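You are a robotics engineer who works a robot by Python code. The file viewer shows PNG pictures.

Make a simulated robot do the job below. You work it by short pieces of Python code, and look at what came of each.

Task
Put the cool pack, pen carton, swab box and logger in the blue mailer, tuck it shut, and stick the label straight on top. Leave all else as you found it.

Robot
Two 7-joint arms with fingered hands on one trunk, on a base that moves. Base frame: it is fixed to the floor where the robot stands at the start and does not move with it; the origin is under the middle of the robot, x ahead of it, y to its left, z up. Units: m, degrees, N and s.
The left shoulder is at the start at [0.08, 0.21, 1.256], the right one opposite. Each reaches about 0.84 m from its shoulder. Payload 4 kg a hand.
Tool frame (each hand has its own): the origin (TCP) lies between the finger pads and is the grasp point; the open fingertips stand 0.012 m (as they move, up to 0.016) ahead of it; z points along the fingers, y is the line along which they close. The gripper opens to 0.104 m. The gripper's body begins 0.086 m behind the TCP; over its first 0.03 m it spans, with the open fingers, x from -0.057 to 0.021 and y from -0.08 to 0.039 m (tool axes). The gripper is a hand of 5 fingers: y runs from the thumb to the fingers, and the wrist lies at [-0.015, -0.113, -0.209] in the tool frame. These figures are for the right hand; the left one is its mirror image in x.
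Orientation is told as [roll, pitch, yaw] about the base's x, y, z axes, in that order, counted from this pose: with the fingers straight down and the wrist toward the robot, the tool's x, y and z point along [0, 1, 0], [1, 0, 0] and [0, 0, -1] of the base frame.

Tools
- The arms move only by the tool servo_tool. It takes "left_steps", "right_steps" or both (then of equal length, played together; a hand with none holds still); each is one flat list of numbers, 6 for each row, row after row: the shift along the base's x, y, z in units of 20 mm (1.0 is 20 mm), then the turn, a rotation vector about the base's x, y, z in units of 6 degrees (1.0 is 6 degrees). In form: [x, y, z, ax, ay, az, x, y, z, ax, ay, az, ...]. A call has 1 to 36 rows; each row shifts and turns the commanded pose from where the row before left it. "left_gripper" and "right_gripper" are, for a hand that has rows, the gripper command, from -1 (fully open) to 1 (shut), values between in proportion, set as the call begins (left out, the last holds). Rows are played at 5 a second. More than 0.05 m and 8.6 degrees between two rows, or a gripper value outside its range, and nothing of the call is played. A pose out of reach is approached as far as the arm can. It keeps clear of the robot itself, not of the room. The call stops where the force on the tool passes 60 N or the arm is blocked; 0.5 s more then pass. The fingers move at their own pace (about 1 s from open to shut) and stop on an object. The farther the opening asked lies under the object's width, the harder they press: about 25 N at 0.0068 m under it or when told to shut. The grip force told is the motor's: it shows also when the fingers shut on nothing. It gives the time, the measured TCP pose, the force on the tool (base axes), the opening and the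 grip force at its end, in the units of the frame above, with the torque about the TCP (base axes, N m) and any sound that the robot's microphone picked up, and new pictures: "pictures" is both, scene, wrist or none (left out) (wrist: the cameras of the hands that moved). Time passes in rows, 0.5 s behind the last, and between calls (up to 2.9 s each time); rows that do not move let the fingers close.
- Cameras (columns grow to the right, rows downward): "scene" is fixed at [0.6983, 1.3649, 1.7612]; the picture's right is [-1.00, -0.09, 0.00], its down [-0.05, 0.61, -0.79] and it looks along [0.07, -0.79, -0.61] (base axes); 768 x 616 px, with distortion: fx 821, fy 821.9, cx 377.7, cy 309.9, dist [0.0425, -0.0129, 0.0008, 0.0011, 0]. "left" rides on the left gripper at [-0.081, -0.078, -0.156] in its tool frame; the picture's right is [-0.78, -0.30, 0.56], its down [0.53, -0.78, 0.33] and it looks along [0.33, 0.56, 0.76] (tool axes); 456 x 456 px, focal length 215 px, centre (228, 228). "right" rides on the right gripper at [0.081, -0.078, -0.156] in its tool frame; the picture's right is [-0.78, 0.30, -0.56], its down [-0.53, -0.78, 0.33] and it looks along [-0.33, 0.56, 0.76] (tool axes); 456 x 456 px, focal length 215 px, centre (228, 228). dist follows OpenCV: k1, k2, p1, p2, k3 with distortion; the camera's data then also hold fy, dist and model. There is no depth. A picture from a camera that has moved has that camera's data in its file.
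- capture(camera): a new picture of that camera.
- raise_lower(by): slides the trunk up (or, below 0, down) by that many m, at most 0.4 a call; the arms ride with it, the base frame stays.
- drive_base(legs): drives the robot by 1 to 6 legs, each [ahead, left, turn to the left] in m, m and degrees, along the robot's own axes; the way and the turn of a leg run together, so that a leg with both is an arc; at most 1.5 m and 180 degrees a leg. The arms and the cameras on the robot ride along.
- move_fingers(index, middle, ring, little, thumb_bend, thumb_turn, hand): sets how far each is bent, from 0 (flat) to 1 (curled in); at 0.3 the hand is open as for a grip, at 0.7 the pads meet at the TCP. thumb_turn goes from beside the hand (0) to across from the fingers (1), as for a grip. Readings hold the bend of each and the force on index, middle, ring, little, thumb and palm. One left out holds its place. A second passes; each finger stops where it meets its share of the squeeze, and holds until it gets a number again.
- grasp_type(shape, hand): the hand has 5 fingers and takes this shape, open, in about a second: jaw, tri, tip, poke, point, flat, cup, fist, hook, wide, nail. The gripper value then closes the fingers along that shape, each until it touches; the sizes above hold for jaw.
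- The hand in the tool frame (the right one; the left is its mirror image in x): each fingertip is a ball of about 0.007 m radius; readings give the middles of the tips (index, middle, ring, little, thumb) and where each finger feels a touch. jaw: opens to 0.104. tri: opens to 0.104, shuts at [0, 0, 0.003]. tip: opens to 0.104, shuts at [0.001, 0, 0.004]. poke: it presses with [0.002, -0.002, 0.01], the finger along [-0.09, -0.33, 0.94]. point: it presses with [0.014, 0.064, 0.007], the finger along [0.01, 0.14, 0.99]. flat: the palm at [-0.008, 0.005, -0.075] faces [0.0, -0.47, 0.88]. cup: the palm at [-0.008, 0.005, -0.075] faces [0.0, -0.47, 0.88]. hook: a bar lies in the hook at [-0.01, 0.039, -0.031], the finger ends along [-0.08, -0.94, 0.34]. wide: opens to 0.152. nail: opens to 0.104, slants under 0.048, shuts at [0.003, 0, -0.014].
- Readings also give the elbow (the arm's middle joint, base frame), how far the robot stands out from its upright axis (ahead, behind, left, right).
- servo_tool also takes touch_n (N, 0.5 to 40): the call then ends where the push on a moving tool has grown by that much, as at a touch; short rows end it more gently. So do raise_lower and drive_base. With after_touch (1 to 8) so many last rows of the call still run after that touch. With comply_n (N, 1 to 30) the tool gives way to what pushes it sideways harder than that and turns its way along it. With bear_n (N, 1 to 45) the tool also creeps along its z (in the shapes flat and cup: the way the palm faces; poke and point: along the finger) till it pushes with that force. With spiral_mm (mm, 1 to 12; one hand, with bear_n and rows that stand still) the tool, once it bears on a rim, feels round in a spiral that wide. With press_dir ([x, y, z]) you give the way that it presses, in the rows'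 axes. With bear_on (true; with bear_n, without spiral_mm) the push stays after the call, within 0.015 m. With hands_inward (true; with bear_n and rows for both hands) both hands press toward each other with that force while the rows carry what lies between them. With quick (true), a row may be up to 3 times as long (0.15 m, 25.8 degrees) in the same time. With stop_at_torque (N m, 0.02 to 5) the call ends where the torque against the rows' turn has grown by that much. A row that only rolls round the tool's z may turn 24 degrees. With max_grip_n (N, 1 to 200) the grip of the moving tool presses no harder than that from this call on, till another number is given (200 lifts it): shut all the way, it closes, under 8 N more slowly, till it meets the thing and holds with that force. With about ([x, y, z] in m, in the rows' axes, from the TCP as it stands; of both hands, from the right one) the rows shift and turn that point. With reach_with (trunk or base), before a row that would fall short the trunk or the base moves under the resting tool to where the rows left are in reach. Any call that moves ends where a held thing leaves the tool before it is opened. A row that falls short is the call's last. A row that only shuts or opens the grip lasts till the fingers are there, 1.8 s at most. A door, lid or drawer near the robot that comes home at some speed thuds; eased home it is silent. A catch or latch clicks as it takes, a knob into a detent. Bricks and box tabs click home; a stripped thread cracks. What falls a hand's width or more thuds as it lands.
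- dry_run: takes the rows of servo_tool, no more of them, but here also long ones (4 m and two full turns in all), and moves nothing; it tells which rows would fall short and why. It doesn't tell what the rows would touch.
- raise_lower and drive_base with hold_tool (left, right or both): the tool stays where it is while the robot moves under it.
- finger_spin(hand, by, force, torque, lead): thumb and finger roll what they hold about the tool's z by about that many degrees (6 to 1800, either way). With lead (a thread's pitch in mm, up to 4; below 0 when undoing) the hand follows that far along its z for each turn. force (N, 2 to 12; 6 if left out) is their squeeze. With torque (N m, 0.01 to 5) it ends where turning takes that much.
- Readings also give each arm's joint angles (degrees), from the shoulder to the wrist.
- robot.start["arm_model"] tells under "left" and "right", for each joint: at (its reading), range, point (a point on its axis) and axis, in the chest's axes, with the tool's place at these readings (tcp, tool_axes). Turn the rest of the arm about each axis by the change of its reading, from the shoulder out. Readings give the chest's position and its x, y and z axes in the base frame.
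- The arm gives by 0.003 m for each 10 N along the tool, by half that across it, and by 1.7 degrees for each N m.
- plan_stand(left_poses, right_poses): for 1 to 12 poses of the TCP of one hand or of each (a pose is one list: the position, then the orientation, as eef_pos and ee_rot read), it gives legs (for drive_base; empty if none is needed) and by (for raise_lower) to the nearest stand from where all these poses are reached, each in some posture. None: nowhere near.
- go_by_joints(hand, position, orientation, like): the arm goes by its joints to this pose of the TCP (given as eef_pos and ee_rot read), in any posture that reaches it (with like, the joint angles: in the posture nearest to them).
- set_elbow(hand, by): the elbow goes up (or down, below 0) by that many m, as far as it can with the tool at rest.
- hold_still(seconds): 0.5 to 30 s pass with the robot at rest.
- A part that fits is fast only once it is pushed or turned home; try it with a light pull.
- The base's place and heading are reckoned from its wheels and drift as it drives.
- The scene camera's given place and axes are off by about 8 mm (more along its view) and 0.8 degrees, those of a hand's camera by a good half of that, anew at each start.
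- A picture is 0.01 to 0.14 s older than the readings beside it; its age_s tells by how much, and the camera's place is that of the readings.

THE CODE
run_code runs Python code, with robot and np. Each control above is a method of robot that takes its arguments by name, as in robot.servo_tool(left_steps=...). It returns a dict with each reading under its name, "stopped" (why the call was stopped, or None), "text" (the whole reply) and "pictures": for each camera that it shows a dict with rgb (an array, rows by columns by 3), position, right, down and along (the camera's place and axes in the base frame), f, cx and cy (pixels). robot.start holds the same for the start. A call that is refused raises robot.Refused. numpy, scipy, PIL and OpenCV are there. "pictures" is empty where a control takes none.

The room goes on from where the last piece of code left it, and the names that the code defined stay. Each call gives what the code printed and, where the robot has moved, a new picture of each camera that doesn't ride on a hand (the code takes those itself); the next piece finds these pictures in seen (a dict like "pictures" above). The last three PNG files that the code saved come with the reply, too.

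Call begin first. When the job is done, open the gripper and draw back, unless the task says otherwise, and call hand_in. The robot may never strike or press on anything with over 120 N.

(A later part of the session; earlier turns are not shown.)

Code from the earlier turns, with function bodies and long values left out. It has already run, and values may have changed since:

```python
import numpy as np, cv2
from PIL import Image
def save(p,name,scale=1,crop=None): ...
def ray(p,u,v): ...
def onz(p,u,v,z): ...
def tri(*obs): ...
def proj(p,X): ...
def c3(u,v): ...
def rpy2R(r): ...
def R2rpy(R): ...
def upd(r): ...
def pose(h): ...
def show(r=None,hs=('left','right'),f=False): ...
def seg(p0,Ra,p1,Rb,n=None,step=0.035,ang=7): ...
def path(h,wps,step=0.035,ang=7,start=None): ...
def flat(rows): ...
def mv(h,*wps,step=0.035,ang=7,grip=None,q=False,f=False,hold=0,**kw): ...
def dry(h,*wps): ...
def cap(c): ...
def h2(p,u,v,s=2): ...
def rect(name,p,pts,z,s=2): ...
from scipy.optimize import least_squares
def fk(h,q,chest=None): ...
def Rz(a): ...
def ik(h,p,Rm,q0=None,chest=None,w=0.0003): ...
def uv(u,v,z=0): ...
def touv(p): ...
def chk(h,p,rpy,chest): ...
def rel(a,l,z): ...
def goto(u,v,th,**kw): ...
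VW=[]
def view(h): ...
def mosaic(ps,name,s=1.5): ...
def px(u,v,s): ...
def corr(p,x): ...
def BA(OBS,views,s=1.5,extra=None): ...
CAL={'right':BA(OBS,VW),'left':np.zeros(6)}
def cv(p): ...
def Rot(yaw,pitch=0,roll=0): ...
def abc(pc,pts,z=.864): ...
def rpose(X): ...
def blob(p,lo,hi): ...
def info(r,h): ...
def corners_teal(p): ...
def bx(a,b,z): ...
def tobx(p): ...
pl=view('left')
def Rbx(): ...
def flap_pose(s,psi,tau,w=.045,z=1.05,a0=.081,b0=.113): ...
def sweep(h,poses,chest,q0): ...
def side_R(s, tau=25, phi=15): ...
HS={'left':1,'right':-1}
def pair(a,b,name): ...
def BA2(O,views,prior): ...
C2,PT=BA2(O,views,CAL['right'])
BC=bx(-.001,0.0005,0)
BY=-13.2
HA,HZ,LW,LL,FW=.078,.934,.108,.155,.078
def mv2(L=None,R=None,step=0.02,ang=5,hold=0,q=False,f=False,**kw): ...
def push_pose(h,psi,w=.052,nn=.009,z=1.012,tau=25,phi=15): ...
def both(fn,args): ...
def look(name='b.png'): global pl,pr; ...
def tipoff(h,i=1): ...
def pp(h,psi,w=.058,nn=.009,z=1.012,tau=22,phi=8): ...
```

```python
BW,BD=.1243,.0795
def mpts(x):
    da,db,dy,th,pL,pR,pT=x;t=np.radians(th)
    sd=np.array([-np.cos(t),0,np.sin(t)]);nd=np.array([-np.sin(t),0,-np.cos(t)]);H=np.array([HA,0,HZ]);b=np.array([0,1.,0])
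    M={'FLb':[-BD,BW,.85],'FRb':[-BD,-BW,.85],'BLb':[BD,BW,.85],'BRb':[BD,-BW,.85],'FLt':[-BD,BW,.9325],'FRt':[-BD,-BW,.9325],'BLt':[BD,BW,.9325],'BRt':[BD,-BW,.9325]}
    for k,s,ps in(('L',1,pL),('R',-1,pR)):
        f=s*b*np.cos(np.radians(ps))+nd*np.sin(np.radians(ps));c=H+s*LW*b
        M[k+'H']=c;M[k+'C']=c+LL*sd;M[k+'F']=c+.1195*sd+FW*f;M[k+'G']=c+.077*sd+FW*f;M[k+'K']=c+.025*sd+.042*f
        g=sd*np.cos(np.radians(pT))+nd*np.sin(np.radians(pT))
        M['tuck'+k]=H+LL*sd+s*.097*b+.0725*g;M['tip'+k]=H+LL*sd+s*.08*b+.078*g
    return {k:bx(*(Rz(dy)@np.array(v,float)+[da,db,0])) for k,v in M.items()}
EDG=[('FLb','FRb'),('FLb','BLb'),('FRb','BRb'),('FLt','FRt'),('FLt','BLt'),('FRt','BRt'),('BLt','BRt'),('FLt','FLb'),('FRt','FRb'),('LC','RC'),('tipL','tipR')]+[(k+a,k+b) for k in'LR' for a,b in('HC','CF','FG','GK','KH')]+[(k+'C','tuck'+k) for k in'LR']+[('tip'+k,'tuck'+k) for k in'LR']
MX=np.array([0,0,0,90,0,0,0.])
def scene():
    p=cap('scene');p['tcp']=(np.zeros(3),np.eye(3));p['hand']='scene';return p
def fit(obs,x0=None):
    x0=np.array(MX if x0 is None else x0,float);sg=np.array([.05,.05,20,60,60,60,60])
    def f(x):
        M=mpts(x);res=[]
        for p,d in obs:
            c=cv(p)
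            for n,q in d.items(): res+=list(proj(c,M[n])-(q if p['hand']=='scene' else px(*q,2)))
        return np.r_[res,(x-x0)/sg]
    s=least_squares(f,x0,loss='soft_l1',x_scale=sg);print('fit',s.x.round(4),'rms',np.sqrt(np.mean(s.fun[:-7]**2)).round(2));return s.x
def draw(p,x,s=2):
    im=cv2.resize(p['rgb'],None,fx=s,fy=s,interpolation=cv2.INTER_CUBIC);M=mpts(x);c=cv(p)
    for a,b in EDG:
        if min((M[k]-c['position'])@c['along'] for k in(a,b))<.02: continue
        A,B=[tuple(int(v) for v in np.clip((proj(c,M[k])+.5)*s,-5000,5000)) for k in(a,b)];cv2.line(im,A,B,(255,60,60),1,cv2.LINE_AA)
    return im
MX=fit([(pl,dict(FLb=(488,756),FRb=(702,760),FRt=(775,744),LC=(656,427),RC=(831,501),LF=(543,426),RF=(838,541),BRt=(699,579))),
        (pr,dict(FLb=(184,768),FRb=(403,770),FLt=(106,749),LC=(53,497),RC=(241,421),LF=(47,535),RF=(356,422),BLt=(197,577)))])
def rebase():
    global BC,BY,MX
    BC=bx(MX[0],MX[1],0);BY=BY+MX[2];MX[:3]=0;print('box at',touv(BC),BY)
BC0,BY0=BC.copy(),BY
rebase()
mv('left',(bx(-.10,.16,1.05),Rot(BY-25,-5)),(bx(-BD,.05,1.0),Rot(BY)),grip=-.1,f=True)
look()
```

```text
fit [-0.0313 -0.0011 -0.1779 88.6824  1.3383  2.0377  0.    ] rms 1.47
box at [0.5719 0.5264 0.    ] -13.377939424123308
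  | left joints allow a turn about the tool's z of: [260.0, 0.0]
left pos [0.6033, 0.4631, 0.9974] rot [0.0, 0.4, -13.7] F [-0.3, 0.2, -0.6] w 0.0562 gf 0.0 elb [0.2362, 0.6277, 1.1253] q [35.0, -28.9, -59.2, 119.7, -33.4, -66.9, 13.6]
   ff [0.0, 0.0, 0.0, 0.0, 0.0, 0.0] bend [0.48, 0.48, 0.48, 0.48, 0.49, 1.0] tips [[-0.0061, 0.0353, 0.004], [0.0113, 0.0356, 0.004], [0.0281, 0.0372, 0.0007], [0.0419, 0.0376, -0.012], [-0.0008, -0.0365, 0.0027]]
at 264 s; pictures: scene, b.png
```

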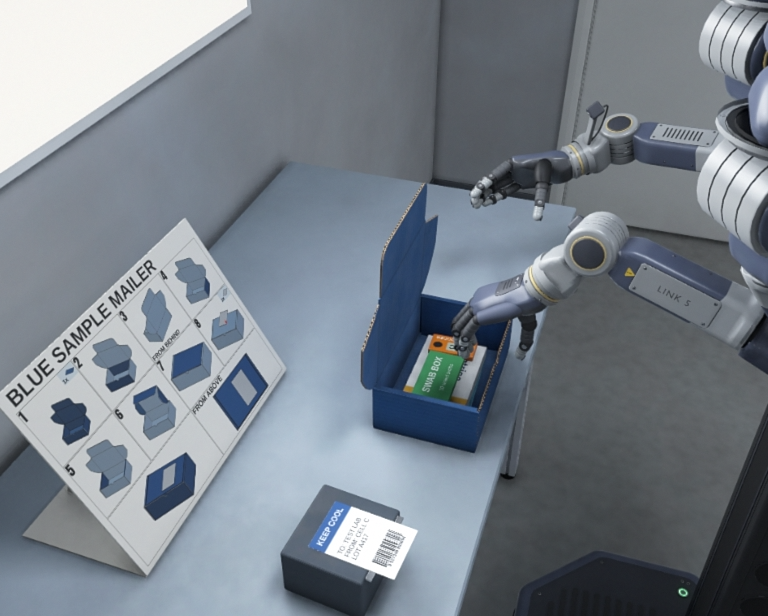

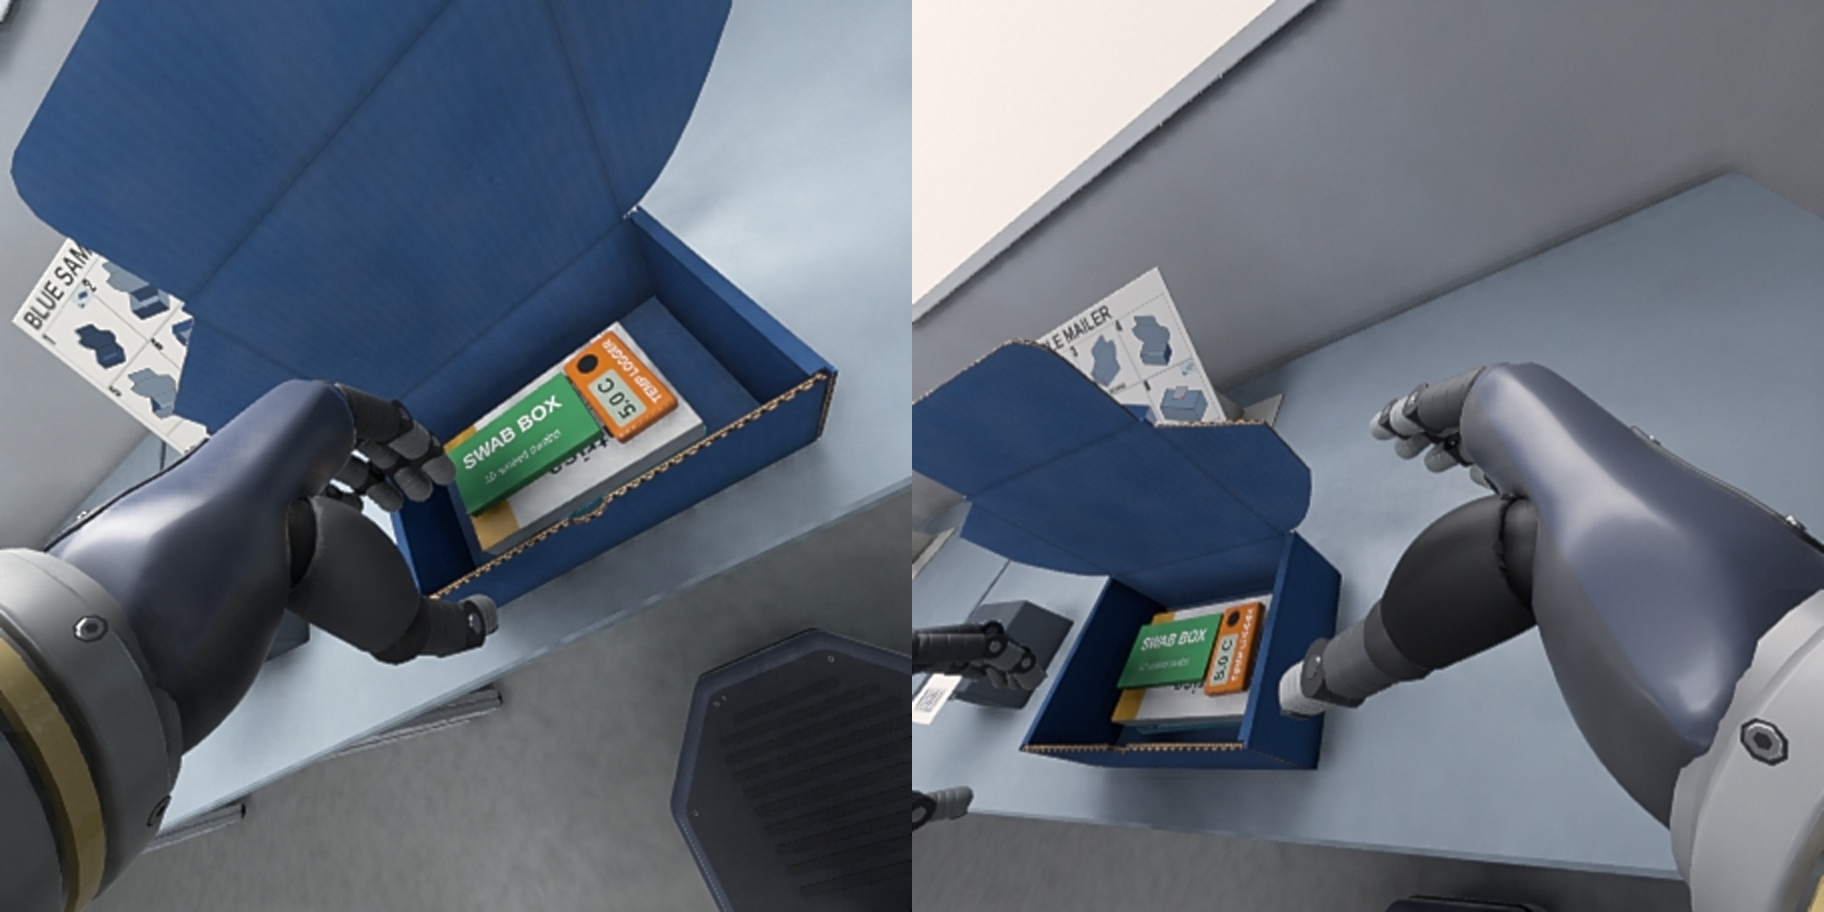

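```python
mv('left',(bx(-.078,.04,.96),Rot(BY)),grip=.4,step=.012,q=True)
mv('left',(bx(-.078,.04,.915),Rot(BY)),step=.006,touch_n=4,f=True)
r=mv('left',hold=10,grip=1,max_grip_n=20,f=True);info(r,'left')
p0,_=pose('left')
r=mv('left',(p0+Rbx()@[.035,0,0],None),step=.004,hold=3,f=True);info(r,'left')
r=mv('left',hold=8,bear_n=10,bear_on=True,f=True);info(r,'left')
BC=bx(.035,0,0)
print(tobx(pose('left')[0]))
look()
Image.fromarray(np.hstack([draw(pl,MX),draw(pr,MX)])).save('b.png')
```

```text
| left joints allow a turn about the tool's z of: [250.0, 0.0]
left pos [0.6035, 0.451, 0.9138] rot [0.3, 0.2, -13.2] F [0.4, 0.8, -0.5] w 0.0318 gf 0.1 elb [0.2315, 0.6314, 1.1273] q [32.7, -29.4, -52.3, 104.7, -35.3, -51.0, 20.6]
   ff [0.1, 0.0, 0.0, 0.1, 0.0, 0.0] bend [0.58, 0.58, 0.58, 0.58, 0.57, 1.0] tips [[-0.0062, 0.0223, 0.0046], [0.0107, 0.023, 0.0037], [0.0275, 0.023, 0.0016], [0.0436, 0.0244, -0.0113], [-0.0002, -0.0231, 0.0033]]
  | left joints allow a turn about the tool's z of: [250.0, 0.0]
left pos [0.602, 0.4497, 0.9151] rot [0.3, 0.1, -13.5] F [-0.1, -1.6, 0.0] w 0.0 gf 20.3 elb [0.23, 0.6308, 1.1245] q [32.5, -29.2, -52.2, 104.8, -35.0, -51.0, 20.2]
   ff [8.1, 5.2, 2.6, 2.2, 18.4, 0.1] bend [0.71, 0.71, 0.71, 0.71, 0.69, 1.0] tips [[-0.0046, 0.0042, 0.0025], [0.0112, 0.0037, 0.0047], [0.0273, 0.0039, -0.0009], [0.0433, 0.0029, -0.012], [0.0, -0.0091, 0.0017]]
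   mean [0.16, -0.56, 0.1] torque [-0.01, 0.03, -0.19] touch [[-0.0043, -0.0016, 0.0026], [0.011, -0.0005, 0.0037], [0.0274, -0.0005, -0.0008], [0.0425, -0.0016, -0.012], [0.0003, -0.0043, 0.003]]
  | left joints allow a turn about the tool's z of: [240.0, -20.0]
left pos [0.636, 0.4422, 0.915] rot [0.4, 0.0, -13.6] F [-2.2, 0.0, 0.3] w 0.0 gf 19.7 elb [0.267, 0.6319, 1.1047] q [38.4, -21.1, -59.8, 100.9, -31.4, -55.1, 21.9]
   ff [9.5, 4.9, 1.5, 0.0, 18.1, 0.1] bend [0.71, 0.71, 0.71, 0.72, 0.69, 1.0] tips [[-0.0028, 0.0039, 0.0037], [0.011, 0.003, 0.0038], [0.0275, 0.0018, 0.0003], [0.0425, 0.0016, -0.0136], [0.0, -0.0091, 0.0017]]
   mean [-2.12, 0.23, 1.06] torque [-0.03, -0.03, -0.02] touch [[-0.0042, -0.0007, 0.0032], [0.0103, -0.0019, 0.0037], [0.0277, -0.0036, 0.0006], None, [-0.0002, -0.0038, 0.002]]
  | left joints allow a turn about the tool's z of: [230.0, -20.0]
left pos [0.6355, 0.4427, 0.9144] rot [0.4, -0.2, -13.6] F [-2.4, 1.4, 10.5] w 0.0 gf 20.6 elb [0.267, 0.6319, 1.1047] q [38.3, -21.1, -59.7, 100.6, -31.6, -54.6, 22.2]
   ff [10.4, 5.7, 1.0, 0.0, 20.0, 0.0] bend [0.71, 0.71, 0.71, 0.72, 0.69, 1.0] tips [[-0.0028, 0.0039, 0.0037], [0.011, 0.003, 0.0038], [0.028, 0.003, -0.0001], [0.0425, 0.0016, -0.0136], [0.0, -0.0091, 0.0017]]
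   mean [-3.06, 0.16, 8.92] torque [0.0, 0.04, -0.03] touch [[-0.0049, 0.0003, 0.0028], [0.0106, -0.002, 0.0042], [0.0263, -0.0033, 0.0002], None, [-0.0001, -0.0045, 0.0012]]
[-0.0801  0.0397  0.9144]
at 278 s; pictures: scene, b.png
```

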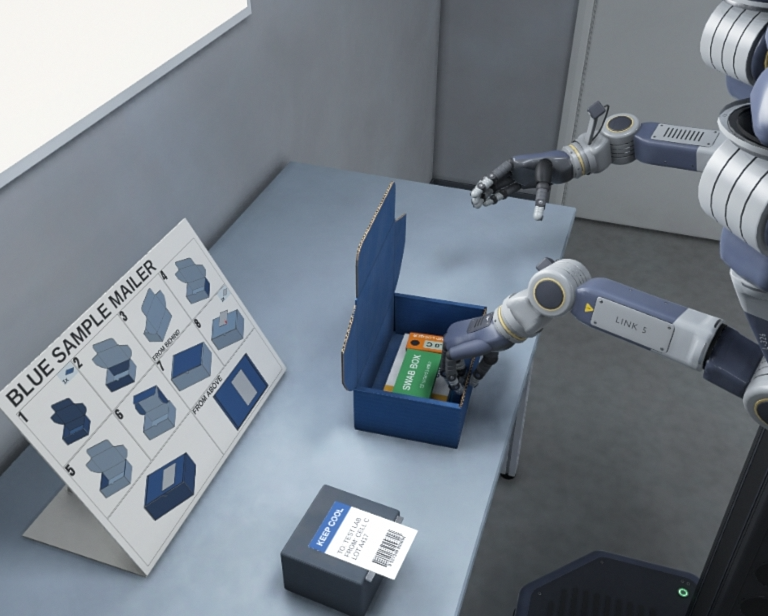

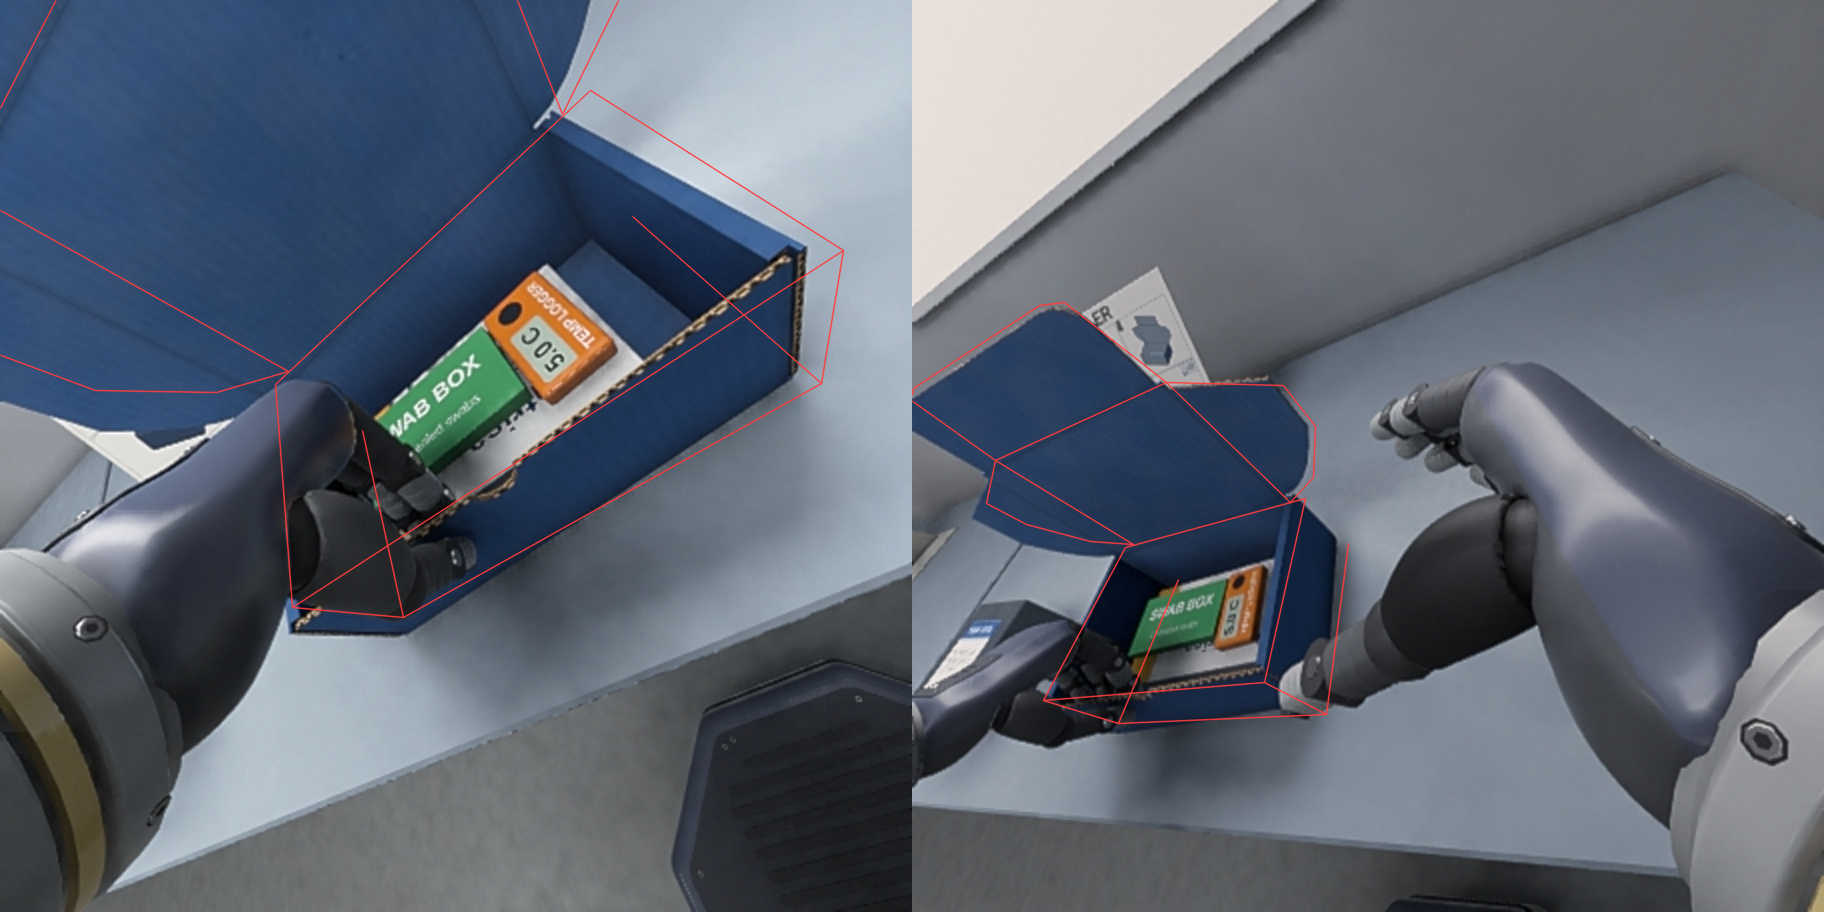

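```python
MX=fit([(pl,dict(FLb=(408,635),FRb=(797,374),FRt=(807,247),FLt=(288,632),BRt=(555,111))),
        (pr,dict(LC=(75,472),RC=(243,384),LF=(63,511),RF=(358,378),BLt=(204,556),BRb=(425,540),FRt=(350,674)))])
rebase()
r=upd(robot.move_fingers(index=.5,middle=.5,ring=.5,little=.45,hand='right'))
r=mv('right',pp('right',0,.125,.03),pp('right',0,.058,.025),step=.012,hold=5,f=True)
for ps in (15,30,45,60):
    r=mv('right',pp('right',ps-7.5),pp('right',ps),step=.005,hold=3,q=True)
    print(ps,Rz(-BY)@r['right_mean force'],r['right_finger forces'],r.get('right_touch'),'L',Rz(-BY)@r['left_mean force'])
look()
```

```text
fit [-0.0013  0.0097  4.2022 89.1054 -4.9774 -0.6314  0.    ] rms 1.17
box at [0.6058 0.5354 0.    ] -9.175777557711045
  | right joints allow a turn about the tool's z of: [20.0, -10.0]
right pos [0.7481, 0.2253, 1.0259] rot [67.6, 0.3, -17.1] F [0.4, 0.0, 0.3] w 0.0849 gf 0.0 elb [0.2846, 0.1078, 1.127] q [-104.6, -31.4, 95.3, 75.5, 105.7, -42.5, -8.3]
   ff [0.0, 0.0, 0.0, 0.0, 0.0, 0.0] bend [0.44, 0.5, 0.5, 0.45, 0.33, 0.97] tips [[0.0074, 0.0401, 0.0054], [-0.011, 0.033, 0.0034], [-0.0285, 0.0341, 0.0004], [-0.0426, 0.0417, -0.0122], [0.0003, -0.0598, 0.0012]]
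15 [1.4159 0.0768 0.2   ] [0.0, 0.5, 0.3, 0.0, 0.0, 0.1] [None, [-0.0109, 0.0266, 0.004], [-0.0271, 0.0282, 0.0007], None, None] L [-4.9649  1.3252 10.03  ]
30 [ 1.8227 -1.7518  0.64  ] [0.0, 2.3, 0.2, 0.0, 0.0, 0.0] [None, [-0.0105, 0.0285, 0.0061], None, None, None] L [-4.3327  1.1741  9.66  ]
45 [ 2.0863 -1.6281 -0.92  ] [0.1, 2.2, 0.1, 0.0, 0.0, 0.0] [None, [-0.0108, 0.0287, 0.0072], None, None, None] L [-4.6097  1.0078  9.9   ]
60 [ 1.9036 -2.0021 -0.21  ] [0.0, 2.5, 0.0, 0.0, 0.0, 0.0] [None, [-0.0059, 0.0317, 0.0114], None, None, None] L [-3.8786  1.2475  9.67  ]
at 295 s; pictures: scene, b.png
```

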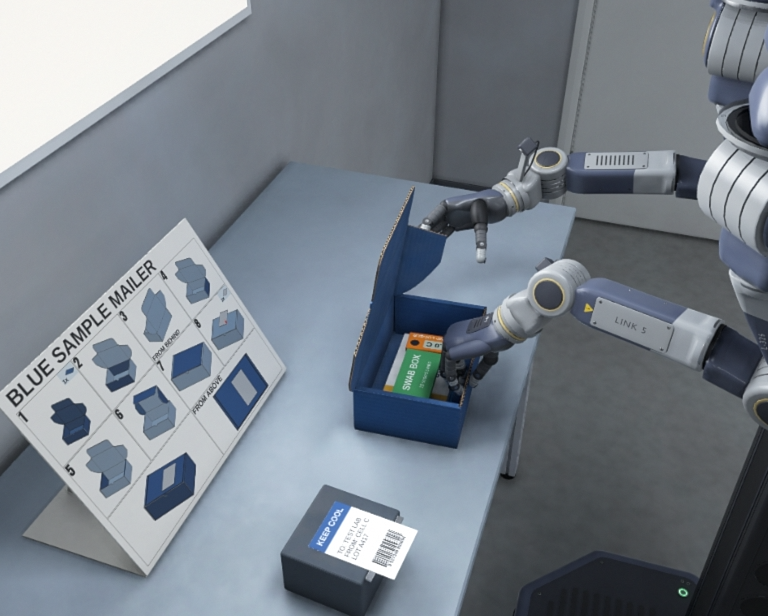

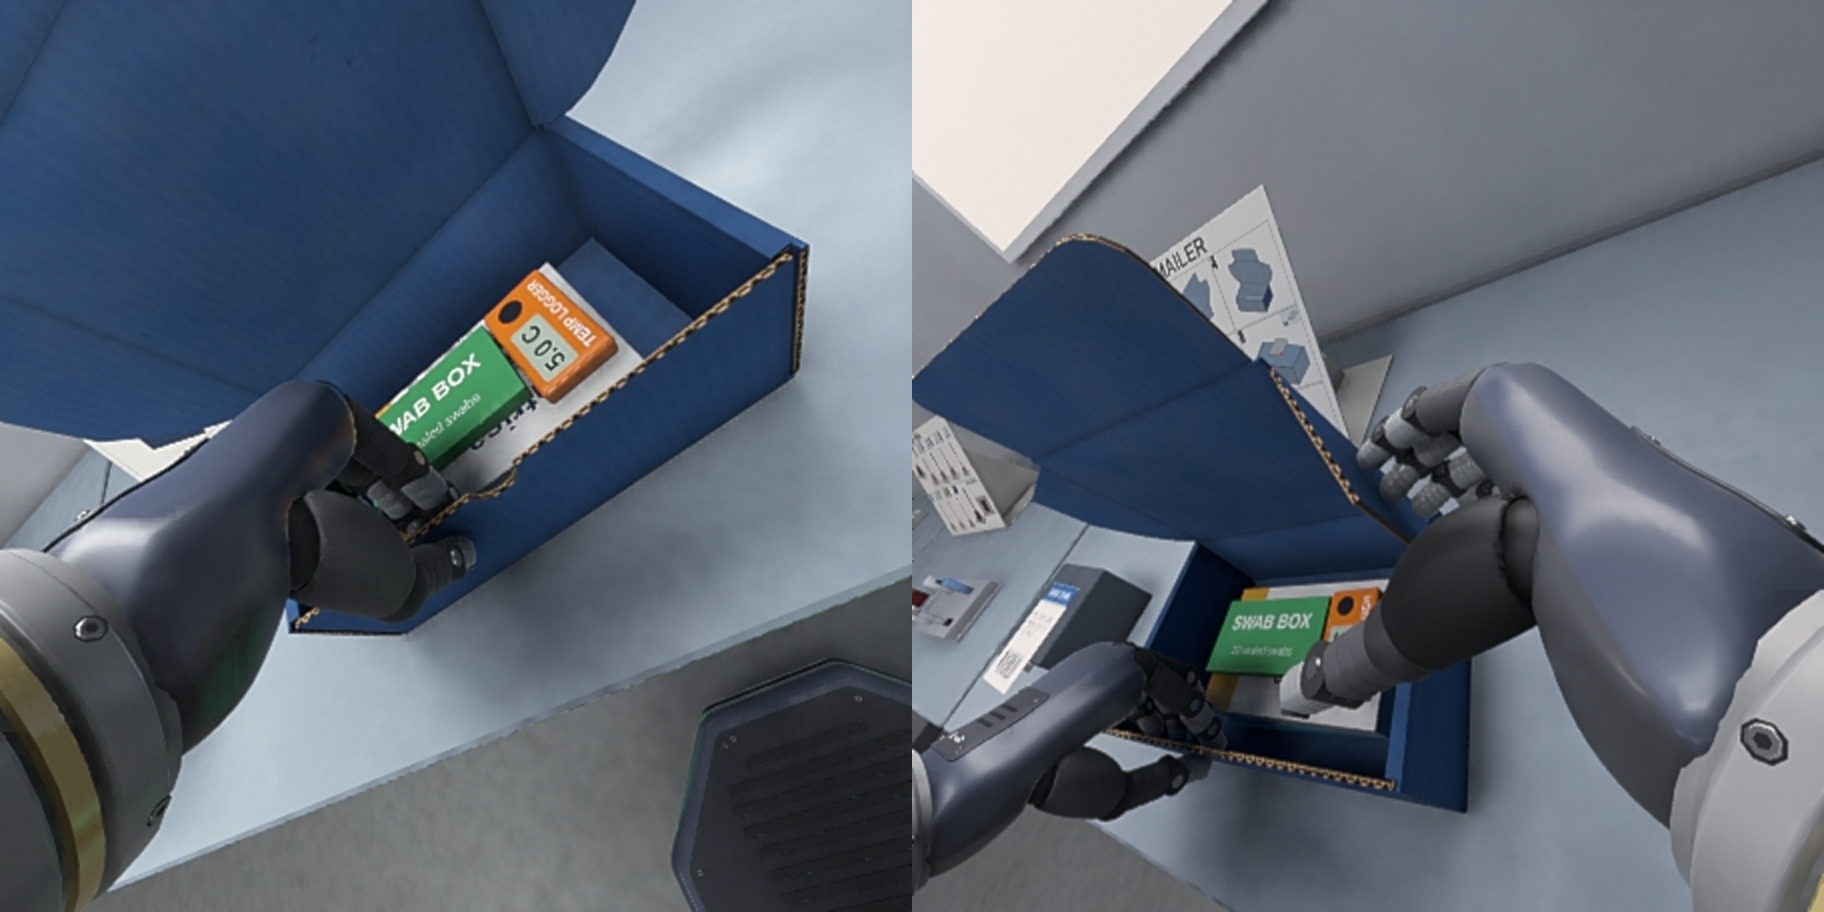

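```python
def fold(h,angs,**k):
    for ps in angs:
        r=mv(h,pp(h,ps-7.5,**k),pp(h,ps,**k),step=.005,hold=3,q=True)
        print(ps,(Rz(-BY)@r[h+'_mean force']).round(1),r[h+'_finger forces'],[t for t in (r.get(h+'_touch') or []) if t])
        if r['stopped']: break
fold('right',(75,90,105,120,128))
look('a.png')
r=mv('right',pp('right',105),pp('right',90,.058,.02),pp('right',90,.058,.06),step=.006,hold=3)
look()
```

```text
75 [ 0.9 -2.8  0.4] [2.9, 0.0, 0.0, 0.1, 0.1, 0.0] [[0.0089, 0.0461, 0.0105]]
90 [ 0.2 -2.3  0.1] [2.1, 0.1, 0.0, 0.1, 0.0, 0.0] [[0.0095, 0.0473, 0.012]]
105 [ 0.2 -1.8  0.3] [1.5, 0.1, 0.1, 0.1, 0.1, 0.0] [[0.0085, 0.0422, 0.0115]]
120 [-0.5 -1.5  0.1] [1.3, 0.0, 0.1, 0.1, 0.0, 0.0] [[0.0068, 0.0343, 0.0118]]
128 [-0.3 -1.5  0.1] [1.3, 0.1, 0.0, 0.1, 0.0, 0.1] [[0.0067, 0.0332, 0.0121]]
  | right joints allow a turn about the tool's z of: [80.0, -60.0]
right pos [0.6683, 0.2361, 1.0224] rot [67.6, 0.0, -17.7] F [0.4, 0.1, -1.2] w 0.0762 gf 0.0 elb [0.2072, 0.1391, 1.1251] q [-71.3, -28.5, 70.5, 89.6, 101.6, -45.9, -10.0]
at 307 s; pictures: scene, a.png, b.png
```

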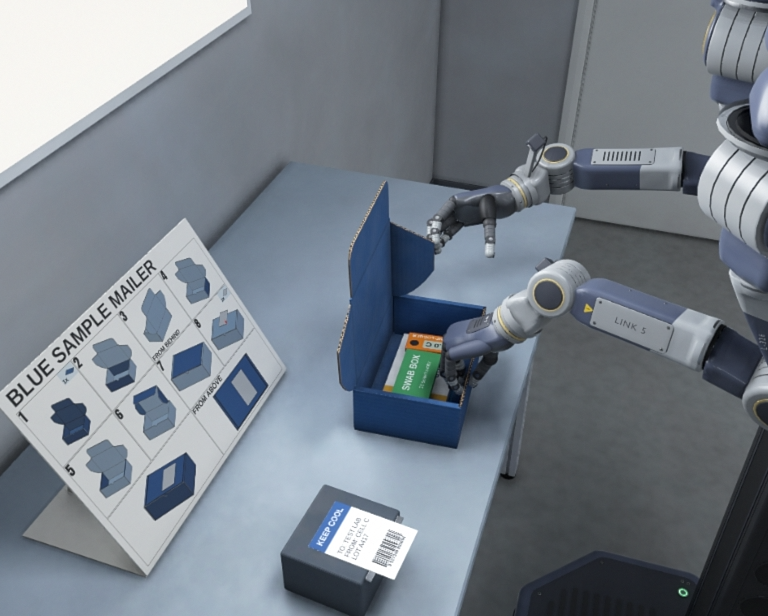

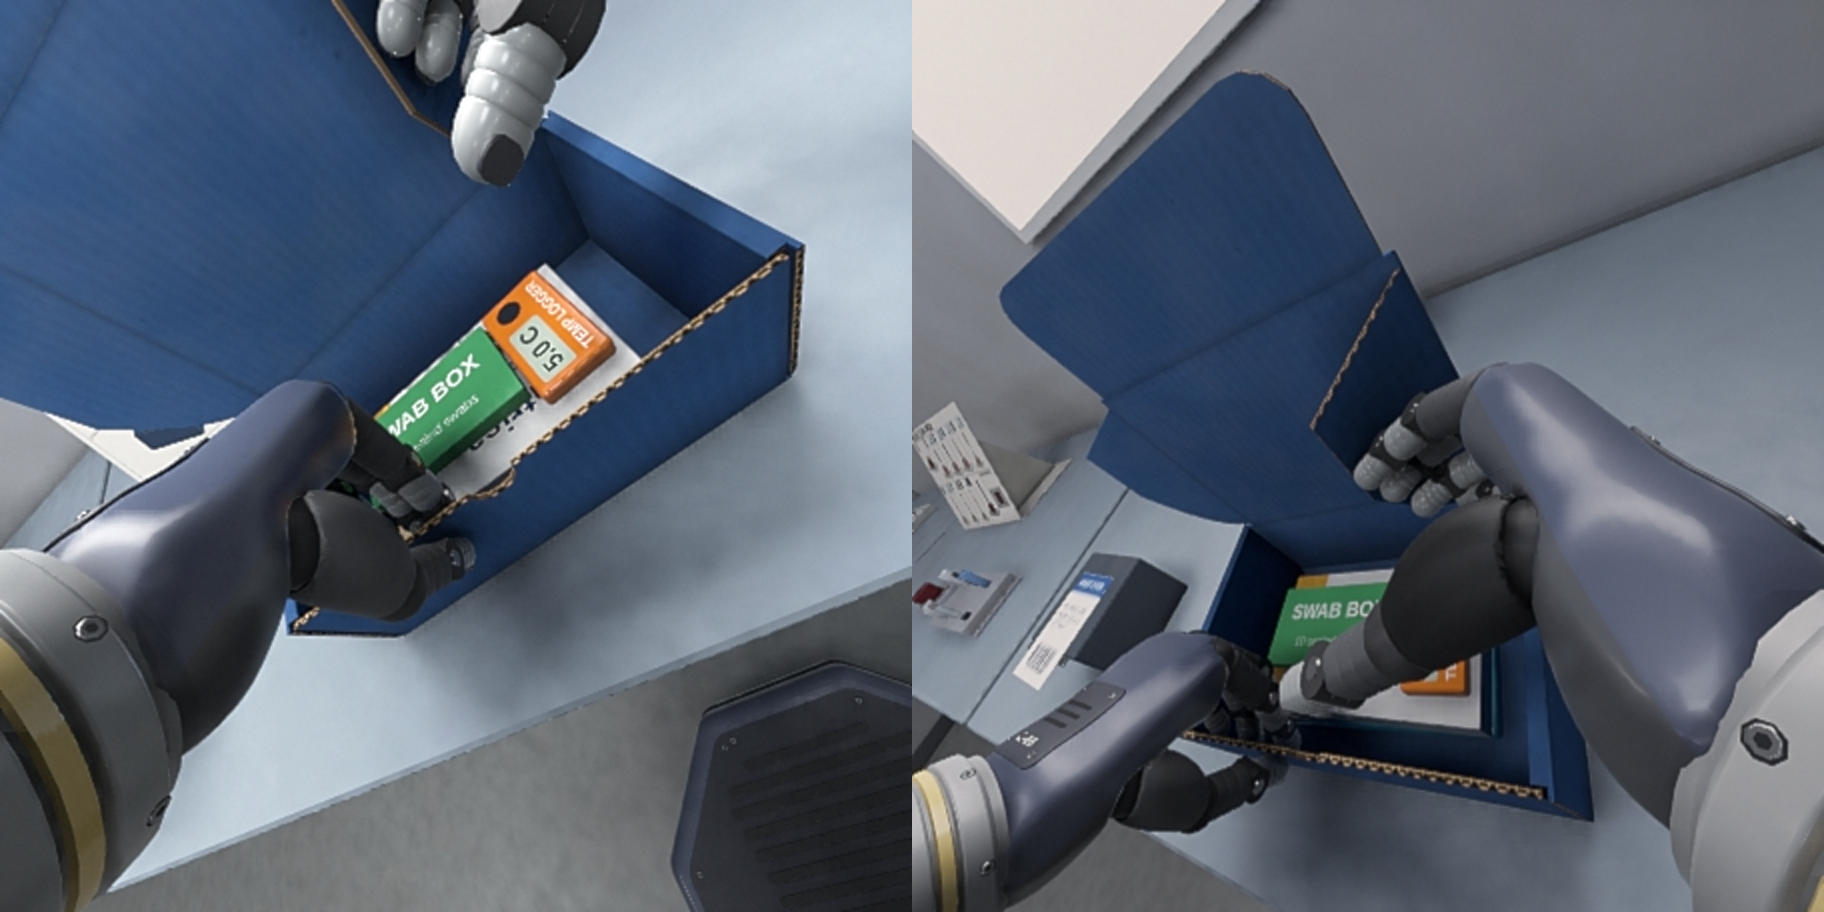

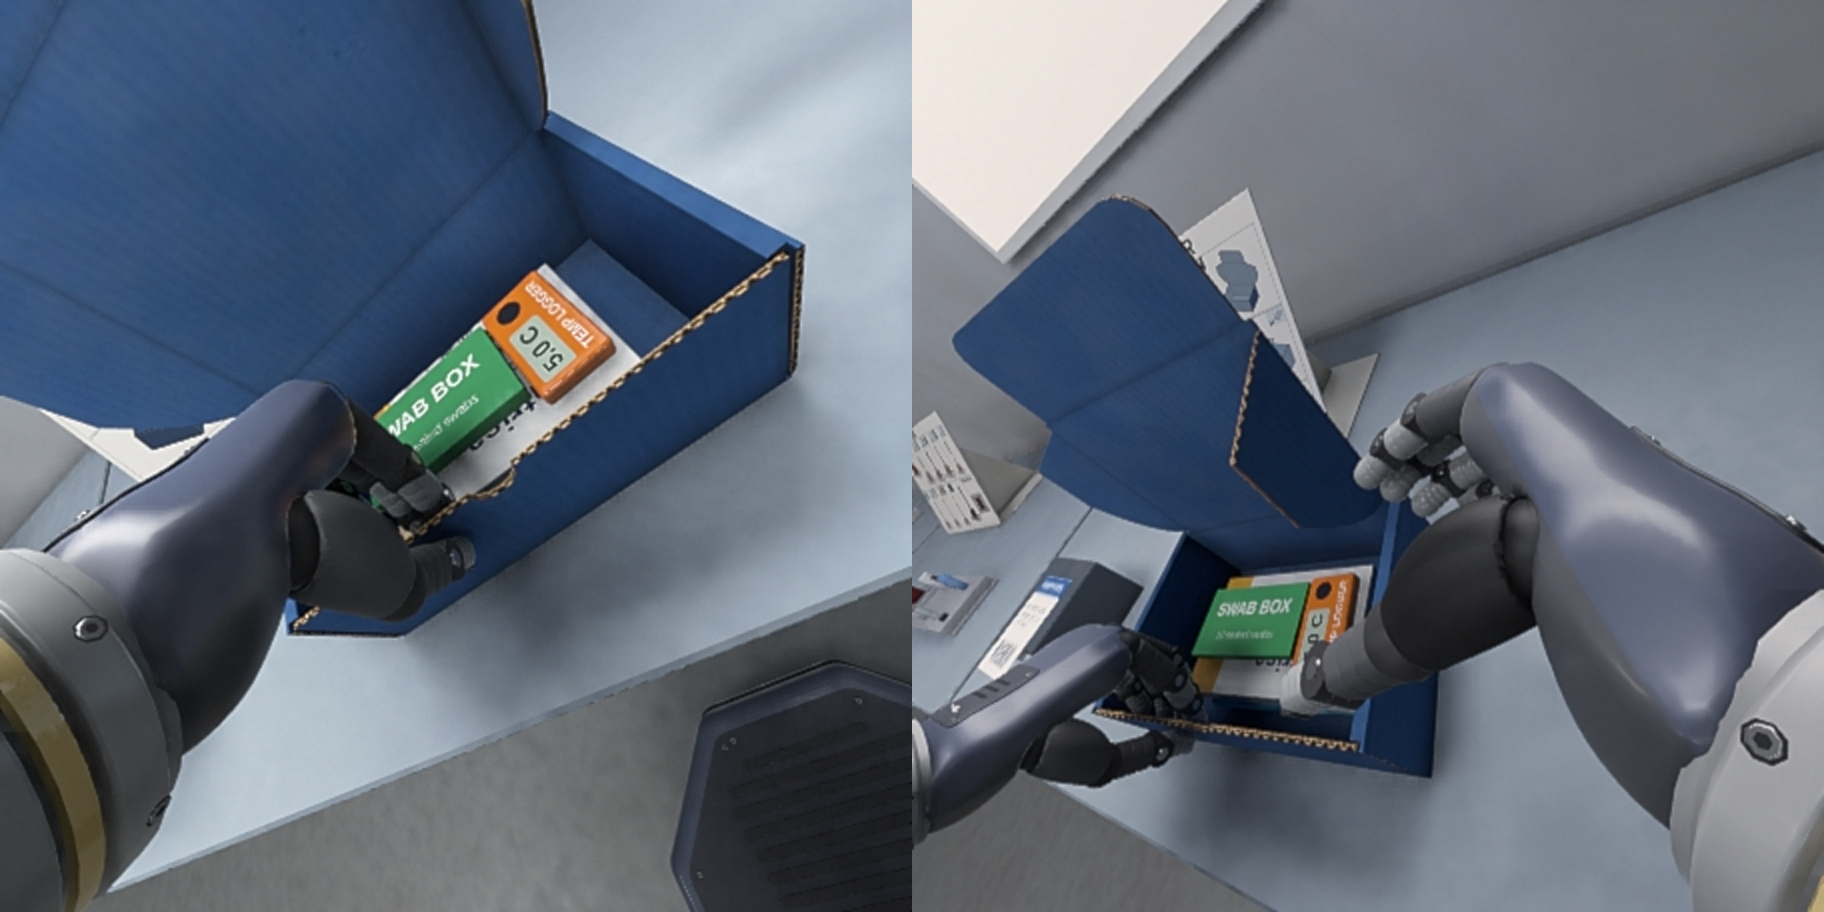

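```python
x0=MX.copy();x0[5]=110
fit([(VW[-3],dict(RC=(483,252),LC=(190,397),RF=(400,428),LF=(176,455),FRb=(681,820),BLt=(334,523)))],x0)
Sc=scene()
MX=fit([(pr,dict(RC=(340,319),LC=(134,422),RF=(319,463),RG=(386,527),LF=(129,476),FRb=(519,777),BLt=(273,531),FLt=(180,714))),
 (pl,dict(FLb=(408,635),FRb=(796,374),FRt=(803,245),FLt=(288,632))),(Sc,dict(RF=(434,243),RG=(433,269)))],x0)
rebase()
```

```text
fit [  0.0022  -0.0015   0.1467  91.8743   2.7389 126.1887   0.    ] rms 1.91
fit [ 0.0003  0.0007  0.5169 93.3841  2.7916 89.4629  0.    ] rms 2.25
box at [0.6061 0.5362 0.    ] -8.658924514855189
at 307 s; pictures: none, as the robot has not moved
```

```python
mv('right',(bx(-.08,-.24,1.04),side_R(-1)),grip=-.1,q=True)
p0,_=pose('left')
r=mv('left',(p0+[0,0,.001],None),hold=6,grip=.4,f=True)
mv('left',(p0+[0,0,.06],None),step=.01,q=True)
mv('left',(bx(-.10,.16,1.05),Rot(BY-25,-5)),(bx(-.05,.26,1.05),side_R(1)),grip=-1)
mv('right',(bx(-.11,-.14,1.04),Rot(BY+25,-5)),(bx(-BD,-.04,.99),Rot(BY)),grip=.4,f=True)
look()
Image.fromarray(np.hstack([draw(pl,MX),draw(pr,MX)])).save('b.png')
```

```text
| left joints allow a turn about the tool's z of: [230.0, -20.0]
left pos [0.6363, 0.4445, 0.9087] rot [0.5, -0.2, -13.5] F [0.4, 0.2, 0.5] w 0.0321 gf 0.1 elb [0.2667, 0.6385, 1.1065] q [38.0, -21.3, -59.0, 99.9, -31.7, -53.6, 22.3]
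   ff [0.0, 0.1, 0.1, 0.0, 0.1, 0.0] bend [0.59, 0.58, 0.58, 0.58, 0.57, 1.0] tips [[-0.0054, 0.0215, 0.0049], [0.0114, 0.0219, 0.0036], [0.0279, 0.0232, -0.0003], [0.042, 0.0248, -0.0124], [0.0, -0.0229, 0.0024]]
  | left joints allow a turn about the tool's z of: [150.0, -80.0]
left pos [0.6951, 0.6601, 1.048] rot [-65.4, 0.0, 6.1] F [-0.4, 0.2, -0.2] w 0.0969 gf 0.1 elb [0.3461, 0.6358, 1.0852] q [56.3, -6.0, -0.7, 99.0, 70.4, -89.3, -12.0]
  | right joints allow a turn about the tool's z of: [180.0, -100.0]
right pos [0.6212, 0.3669, 0.9904] rot [-0.3, 0.2, -8.8] F [-1.0, -0.4, -0.1] w 0.0323 gf 0.0 elb [0.2688, 0.223, 1.0883] q [-81.7, -5.7, 39.7, 113.1, -19.6, -79.9, 38.7]
   ff [0.0, 0.0, 0.0, 0.0, 0.0, 0.0] bend [0.58, 0.58, 0.58, 0.58, 0.57, 1.0] tips [[0.0063, 0.023, 0.0043], [-0.011, 0.0233, 0.0033], [-0.0283, 0.0231, -0.0001], [-0.0427, 0.0257, -0.0119], [-0.001, -0.0237, 0.003]]
at 320 s; pictures: scene, b.png
```

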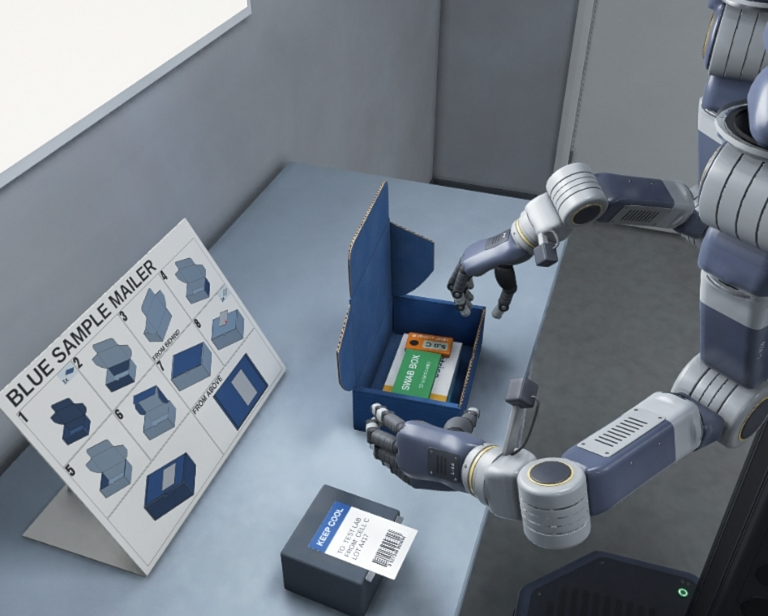

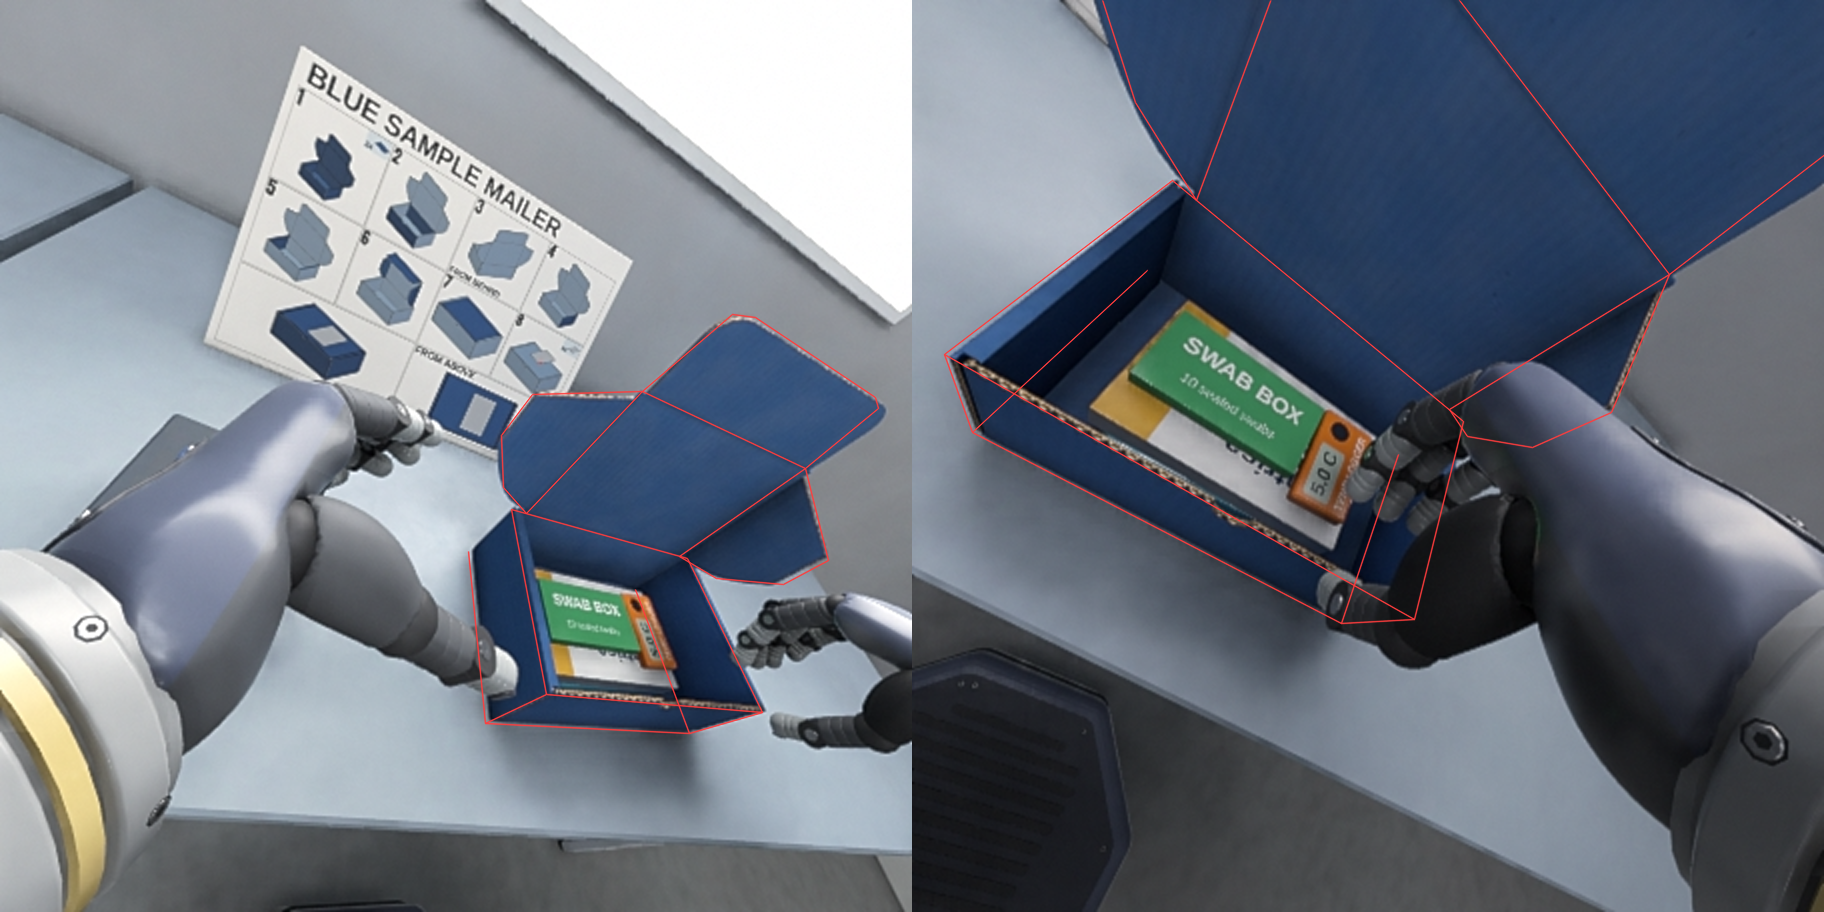

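```python
mv('right',(bx(-.076,-.04,.96),Rot(BY)),step=.012,q=True)
mv('right',(bx(-.076,-.04,.915),Rot(BY)),step=.006,touch_n=4,q=True)
r=mv('right',hold=10,grip=1,max_grip_n=20,f=True);info(r,'right')
r=mv('right',hold=8,bear_n=10,bear_on=True,f=True);info(r,'right')
r=upd(robot.move_fingers(index=.5,middle=.5,ring=.5,little=.45,hand='left'))
r=mv('left',pp('left',0,.125,.03),pp('left',0,.058,.025),step=.012,hold=5,f=True)
look()
def ovl(x=None,name='b.png'): Image.fromarray(np.hstack([draw(pl,MX if x is None else x),draw(pr,MX if x is None else x)])).save(name)
ovl()
```

```text
| right joints allow a turn about the tool's z of: [170.0, -60.0]
right pos [0.6253, 0.3676, 0.9144] rot [0.0, -0.1, -8.3] F [-0.3, 1.1, -0.1] w 0.0 gf 19.6 elb [0.266, 0.1998, 1.0887] q [-84.6, -10.6, 39.2, 100.9, -20.0, -65.9, 47.9]
   ff [12.5, 3.3, 1.9, 0.8, 19.4, 0.0] bend [0.7, 0.71, 0.71, 0.72, 0.68, 1.0] tips [[0.008, 0.0024, 0.0039], [-0.0111, 0.0028, 0.0033], [-0.028, 0.0042, -0.0002], [-0.042, 0.0023, -0.014], [0.0013, -0.0105, 0.003]]
   mean [-0.13, 0.07, 0.1] torque [0.04, -0.02, 0.02] touch [[0.0086, -0.002, 0.0044], [-0.0097, -0.0027, 0.0024], [-0.0263, -0.0033, -0.0005], [-0.0421, -0.002, -0.0133], [0.0016, -0.0047, 0.0027]]
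  | right joints allow a turn about the tool's z of: [170.0, -60.0]
right pos [0.6258, 0.3678, 0.9136] rot [0.0, -0.4, -8.2] F [-0.7, -0.4, 10.2] w 0.0 gf 20.2 elb [0.2666, 0.1965, 1.0906] q [-84.4, -10.6, 39.0, 100.5, -20.2, -65.4, 48.1]
   ff [12.3, 4.1, 2.5, 0.8, 21.2, 0.0] bend [0.71, 0.71, 0.71, 0.72, 0.68, 1.0] tips [[0.007, 0.0022, 0.0044], [-0.0111, 0.0028, 0.0033], [-0.028, 0.0021, 0.0005], [-0.0419, 0.002, -0.0118], [0.001, -0.0103, 0.0017]]
   mean [-1.7, -0.91, 8.97] torque [-0.05, 0.06, 0.06] touch [[0.0075, -0.0016, 0.0043], [-0.0107, -0.0022, 0.0032], [-0.0269, -0.0036, -0.0002], [-0.0419, -0.0028, -0.0121], [0.001, -0.0049, 0.0024]]
  | left joints allow a turn about the tool's z of: [90.0, -170.0]
left pos [0.8017, 0.5437, 1.0248] rot [-67.7, 0.2, -0.6] F [-1.4, 0.5, -0.3] w 0.0775 gf 0.0 elb [0.395, 0.6881, 1.0816] q [40.7, 6.9, -18.0, 81.3, 73.3, -63.4, -7.0]
   ff [0.0, 0.1, 0.0, 0.0, 0.1, 0.0] bend [0.5, 0.5, 0.5, 0.45, 0.33, 0.97] tips [[-0.0056, 0.0334, 0.0047], [0.0106, 0.0338, 0.0038], [0.0284, 0.0347, 0.0008], [0.0435, 0.0422, -0.0116], [-0.0006, -0.0599, 0.0023]]
at 338 s; pictures: scene, b.png
```

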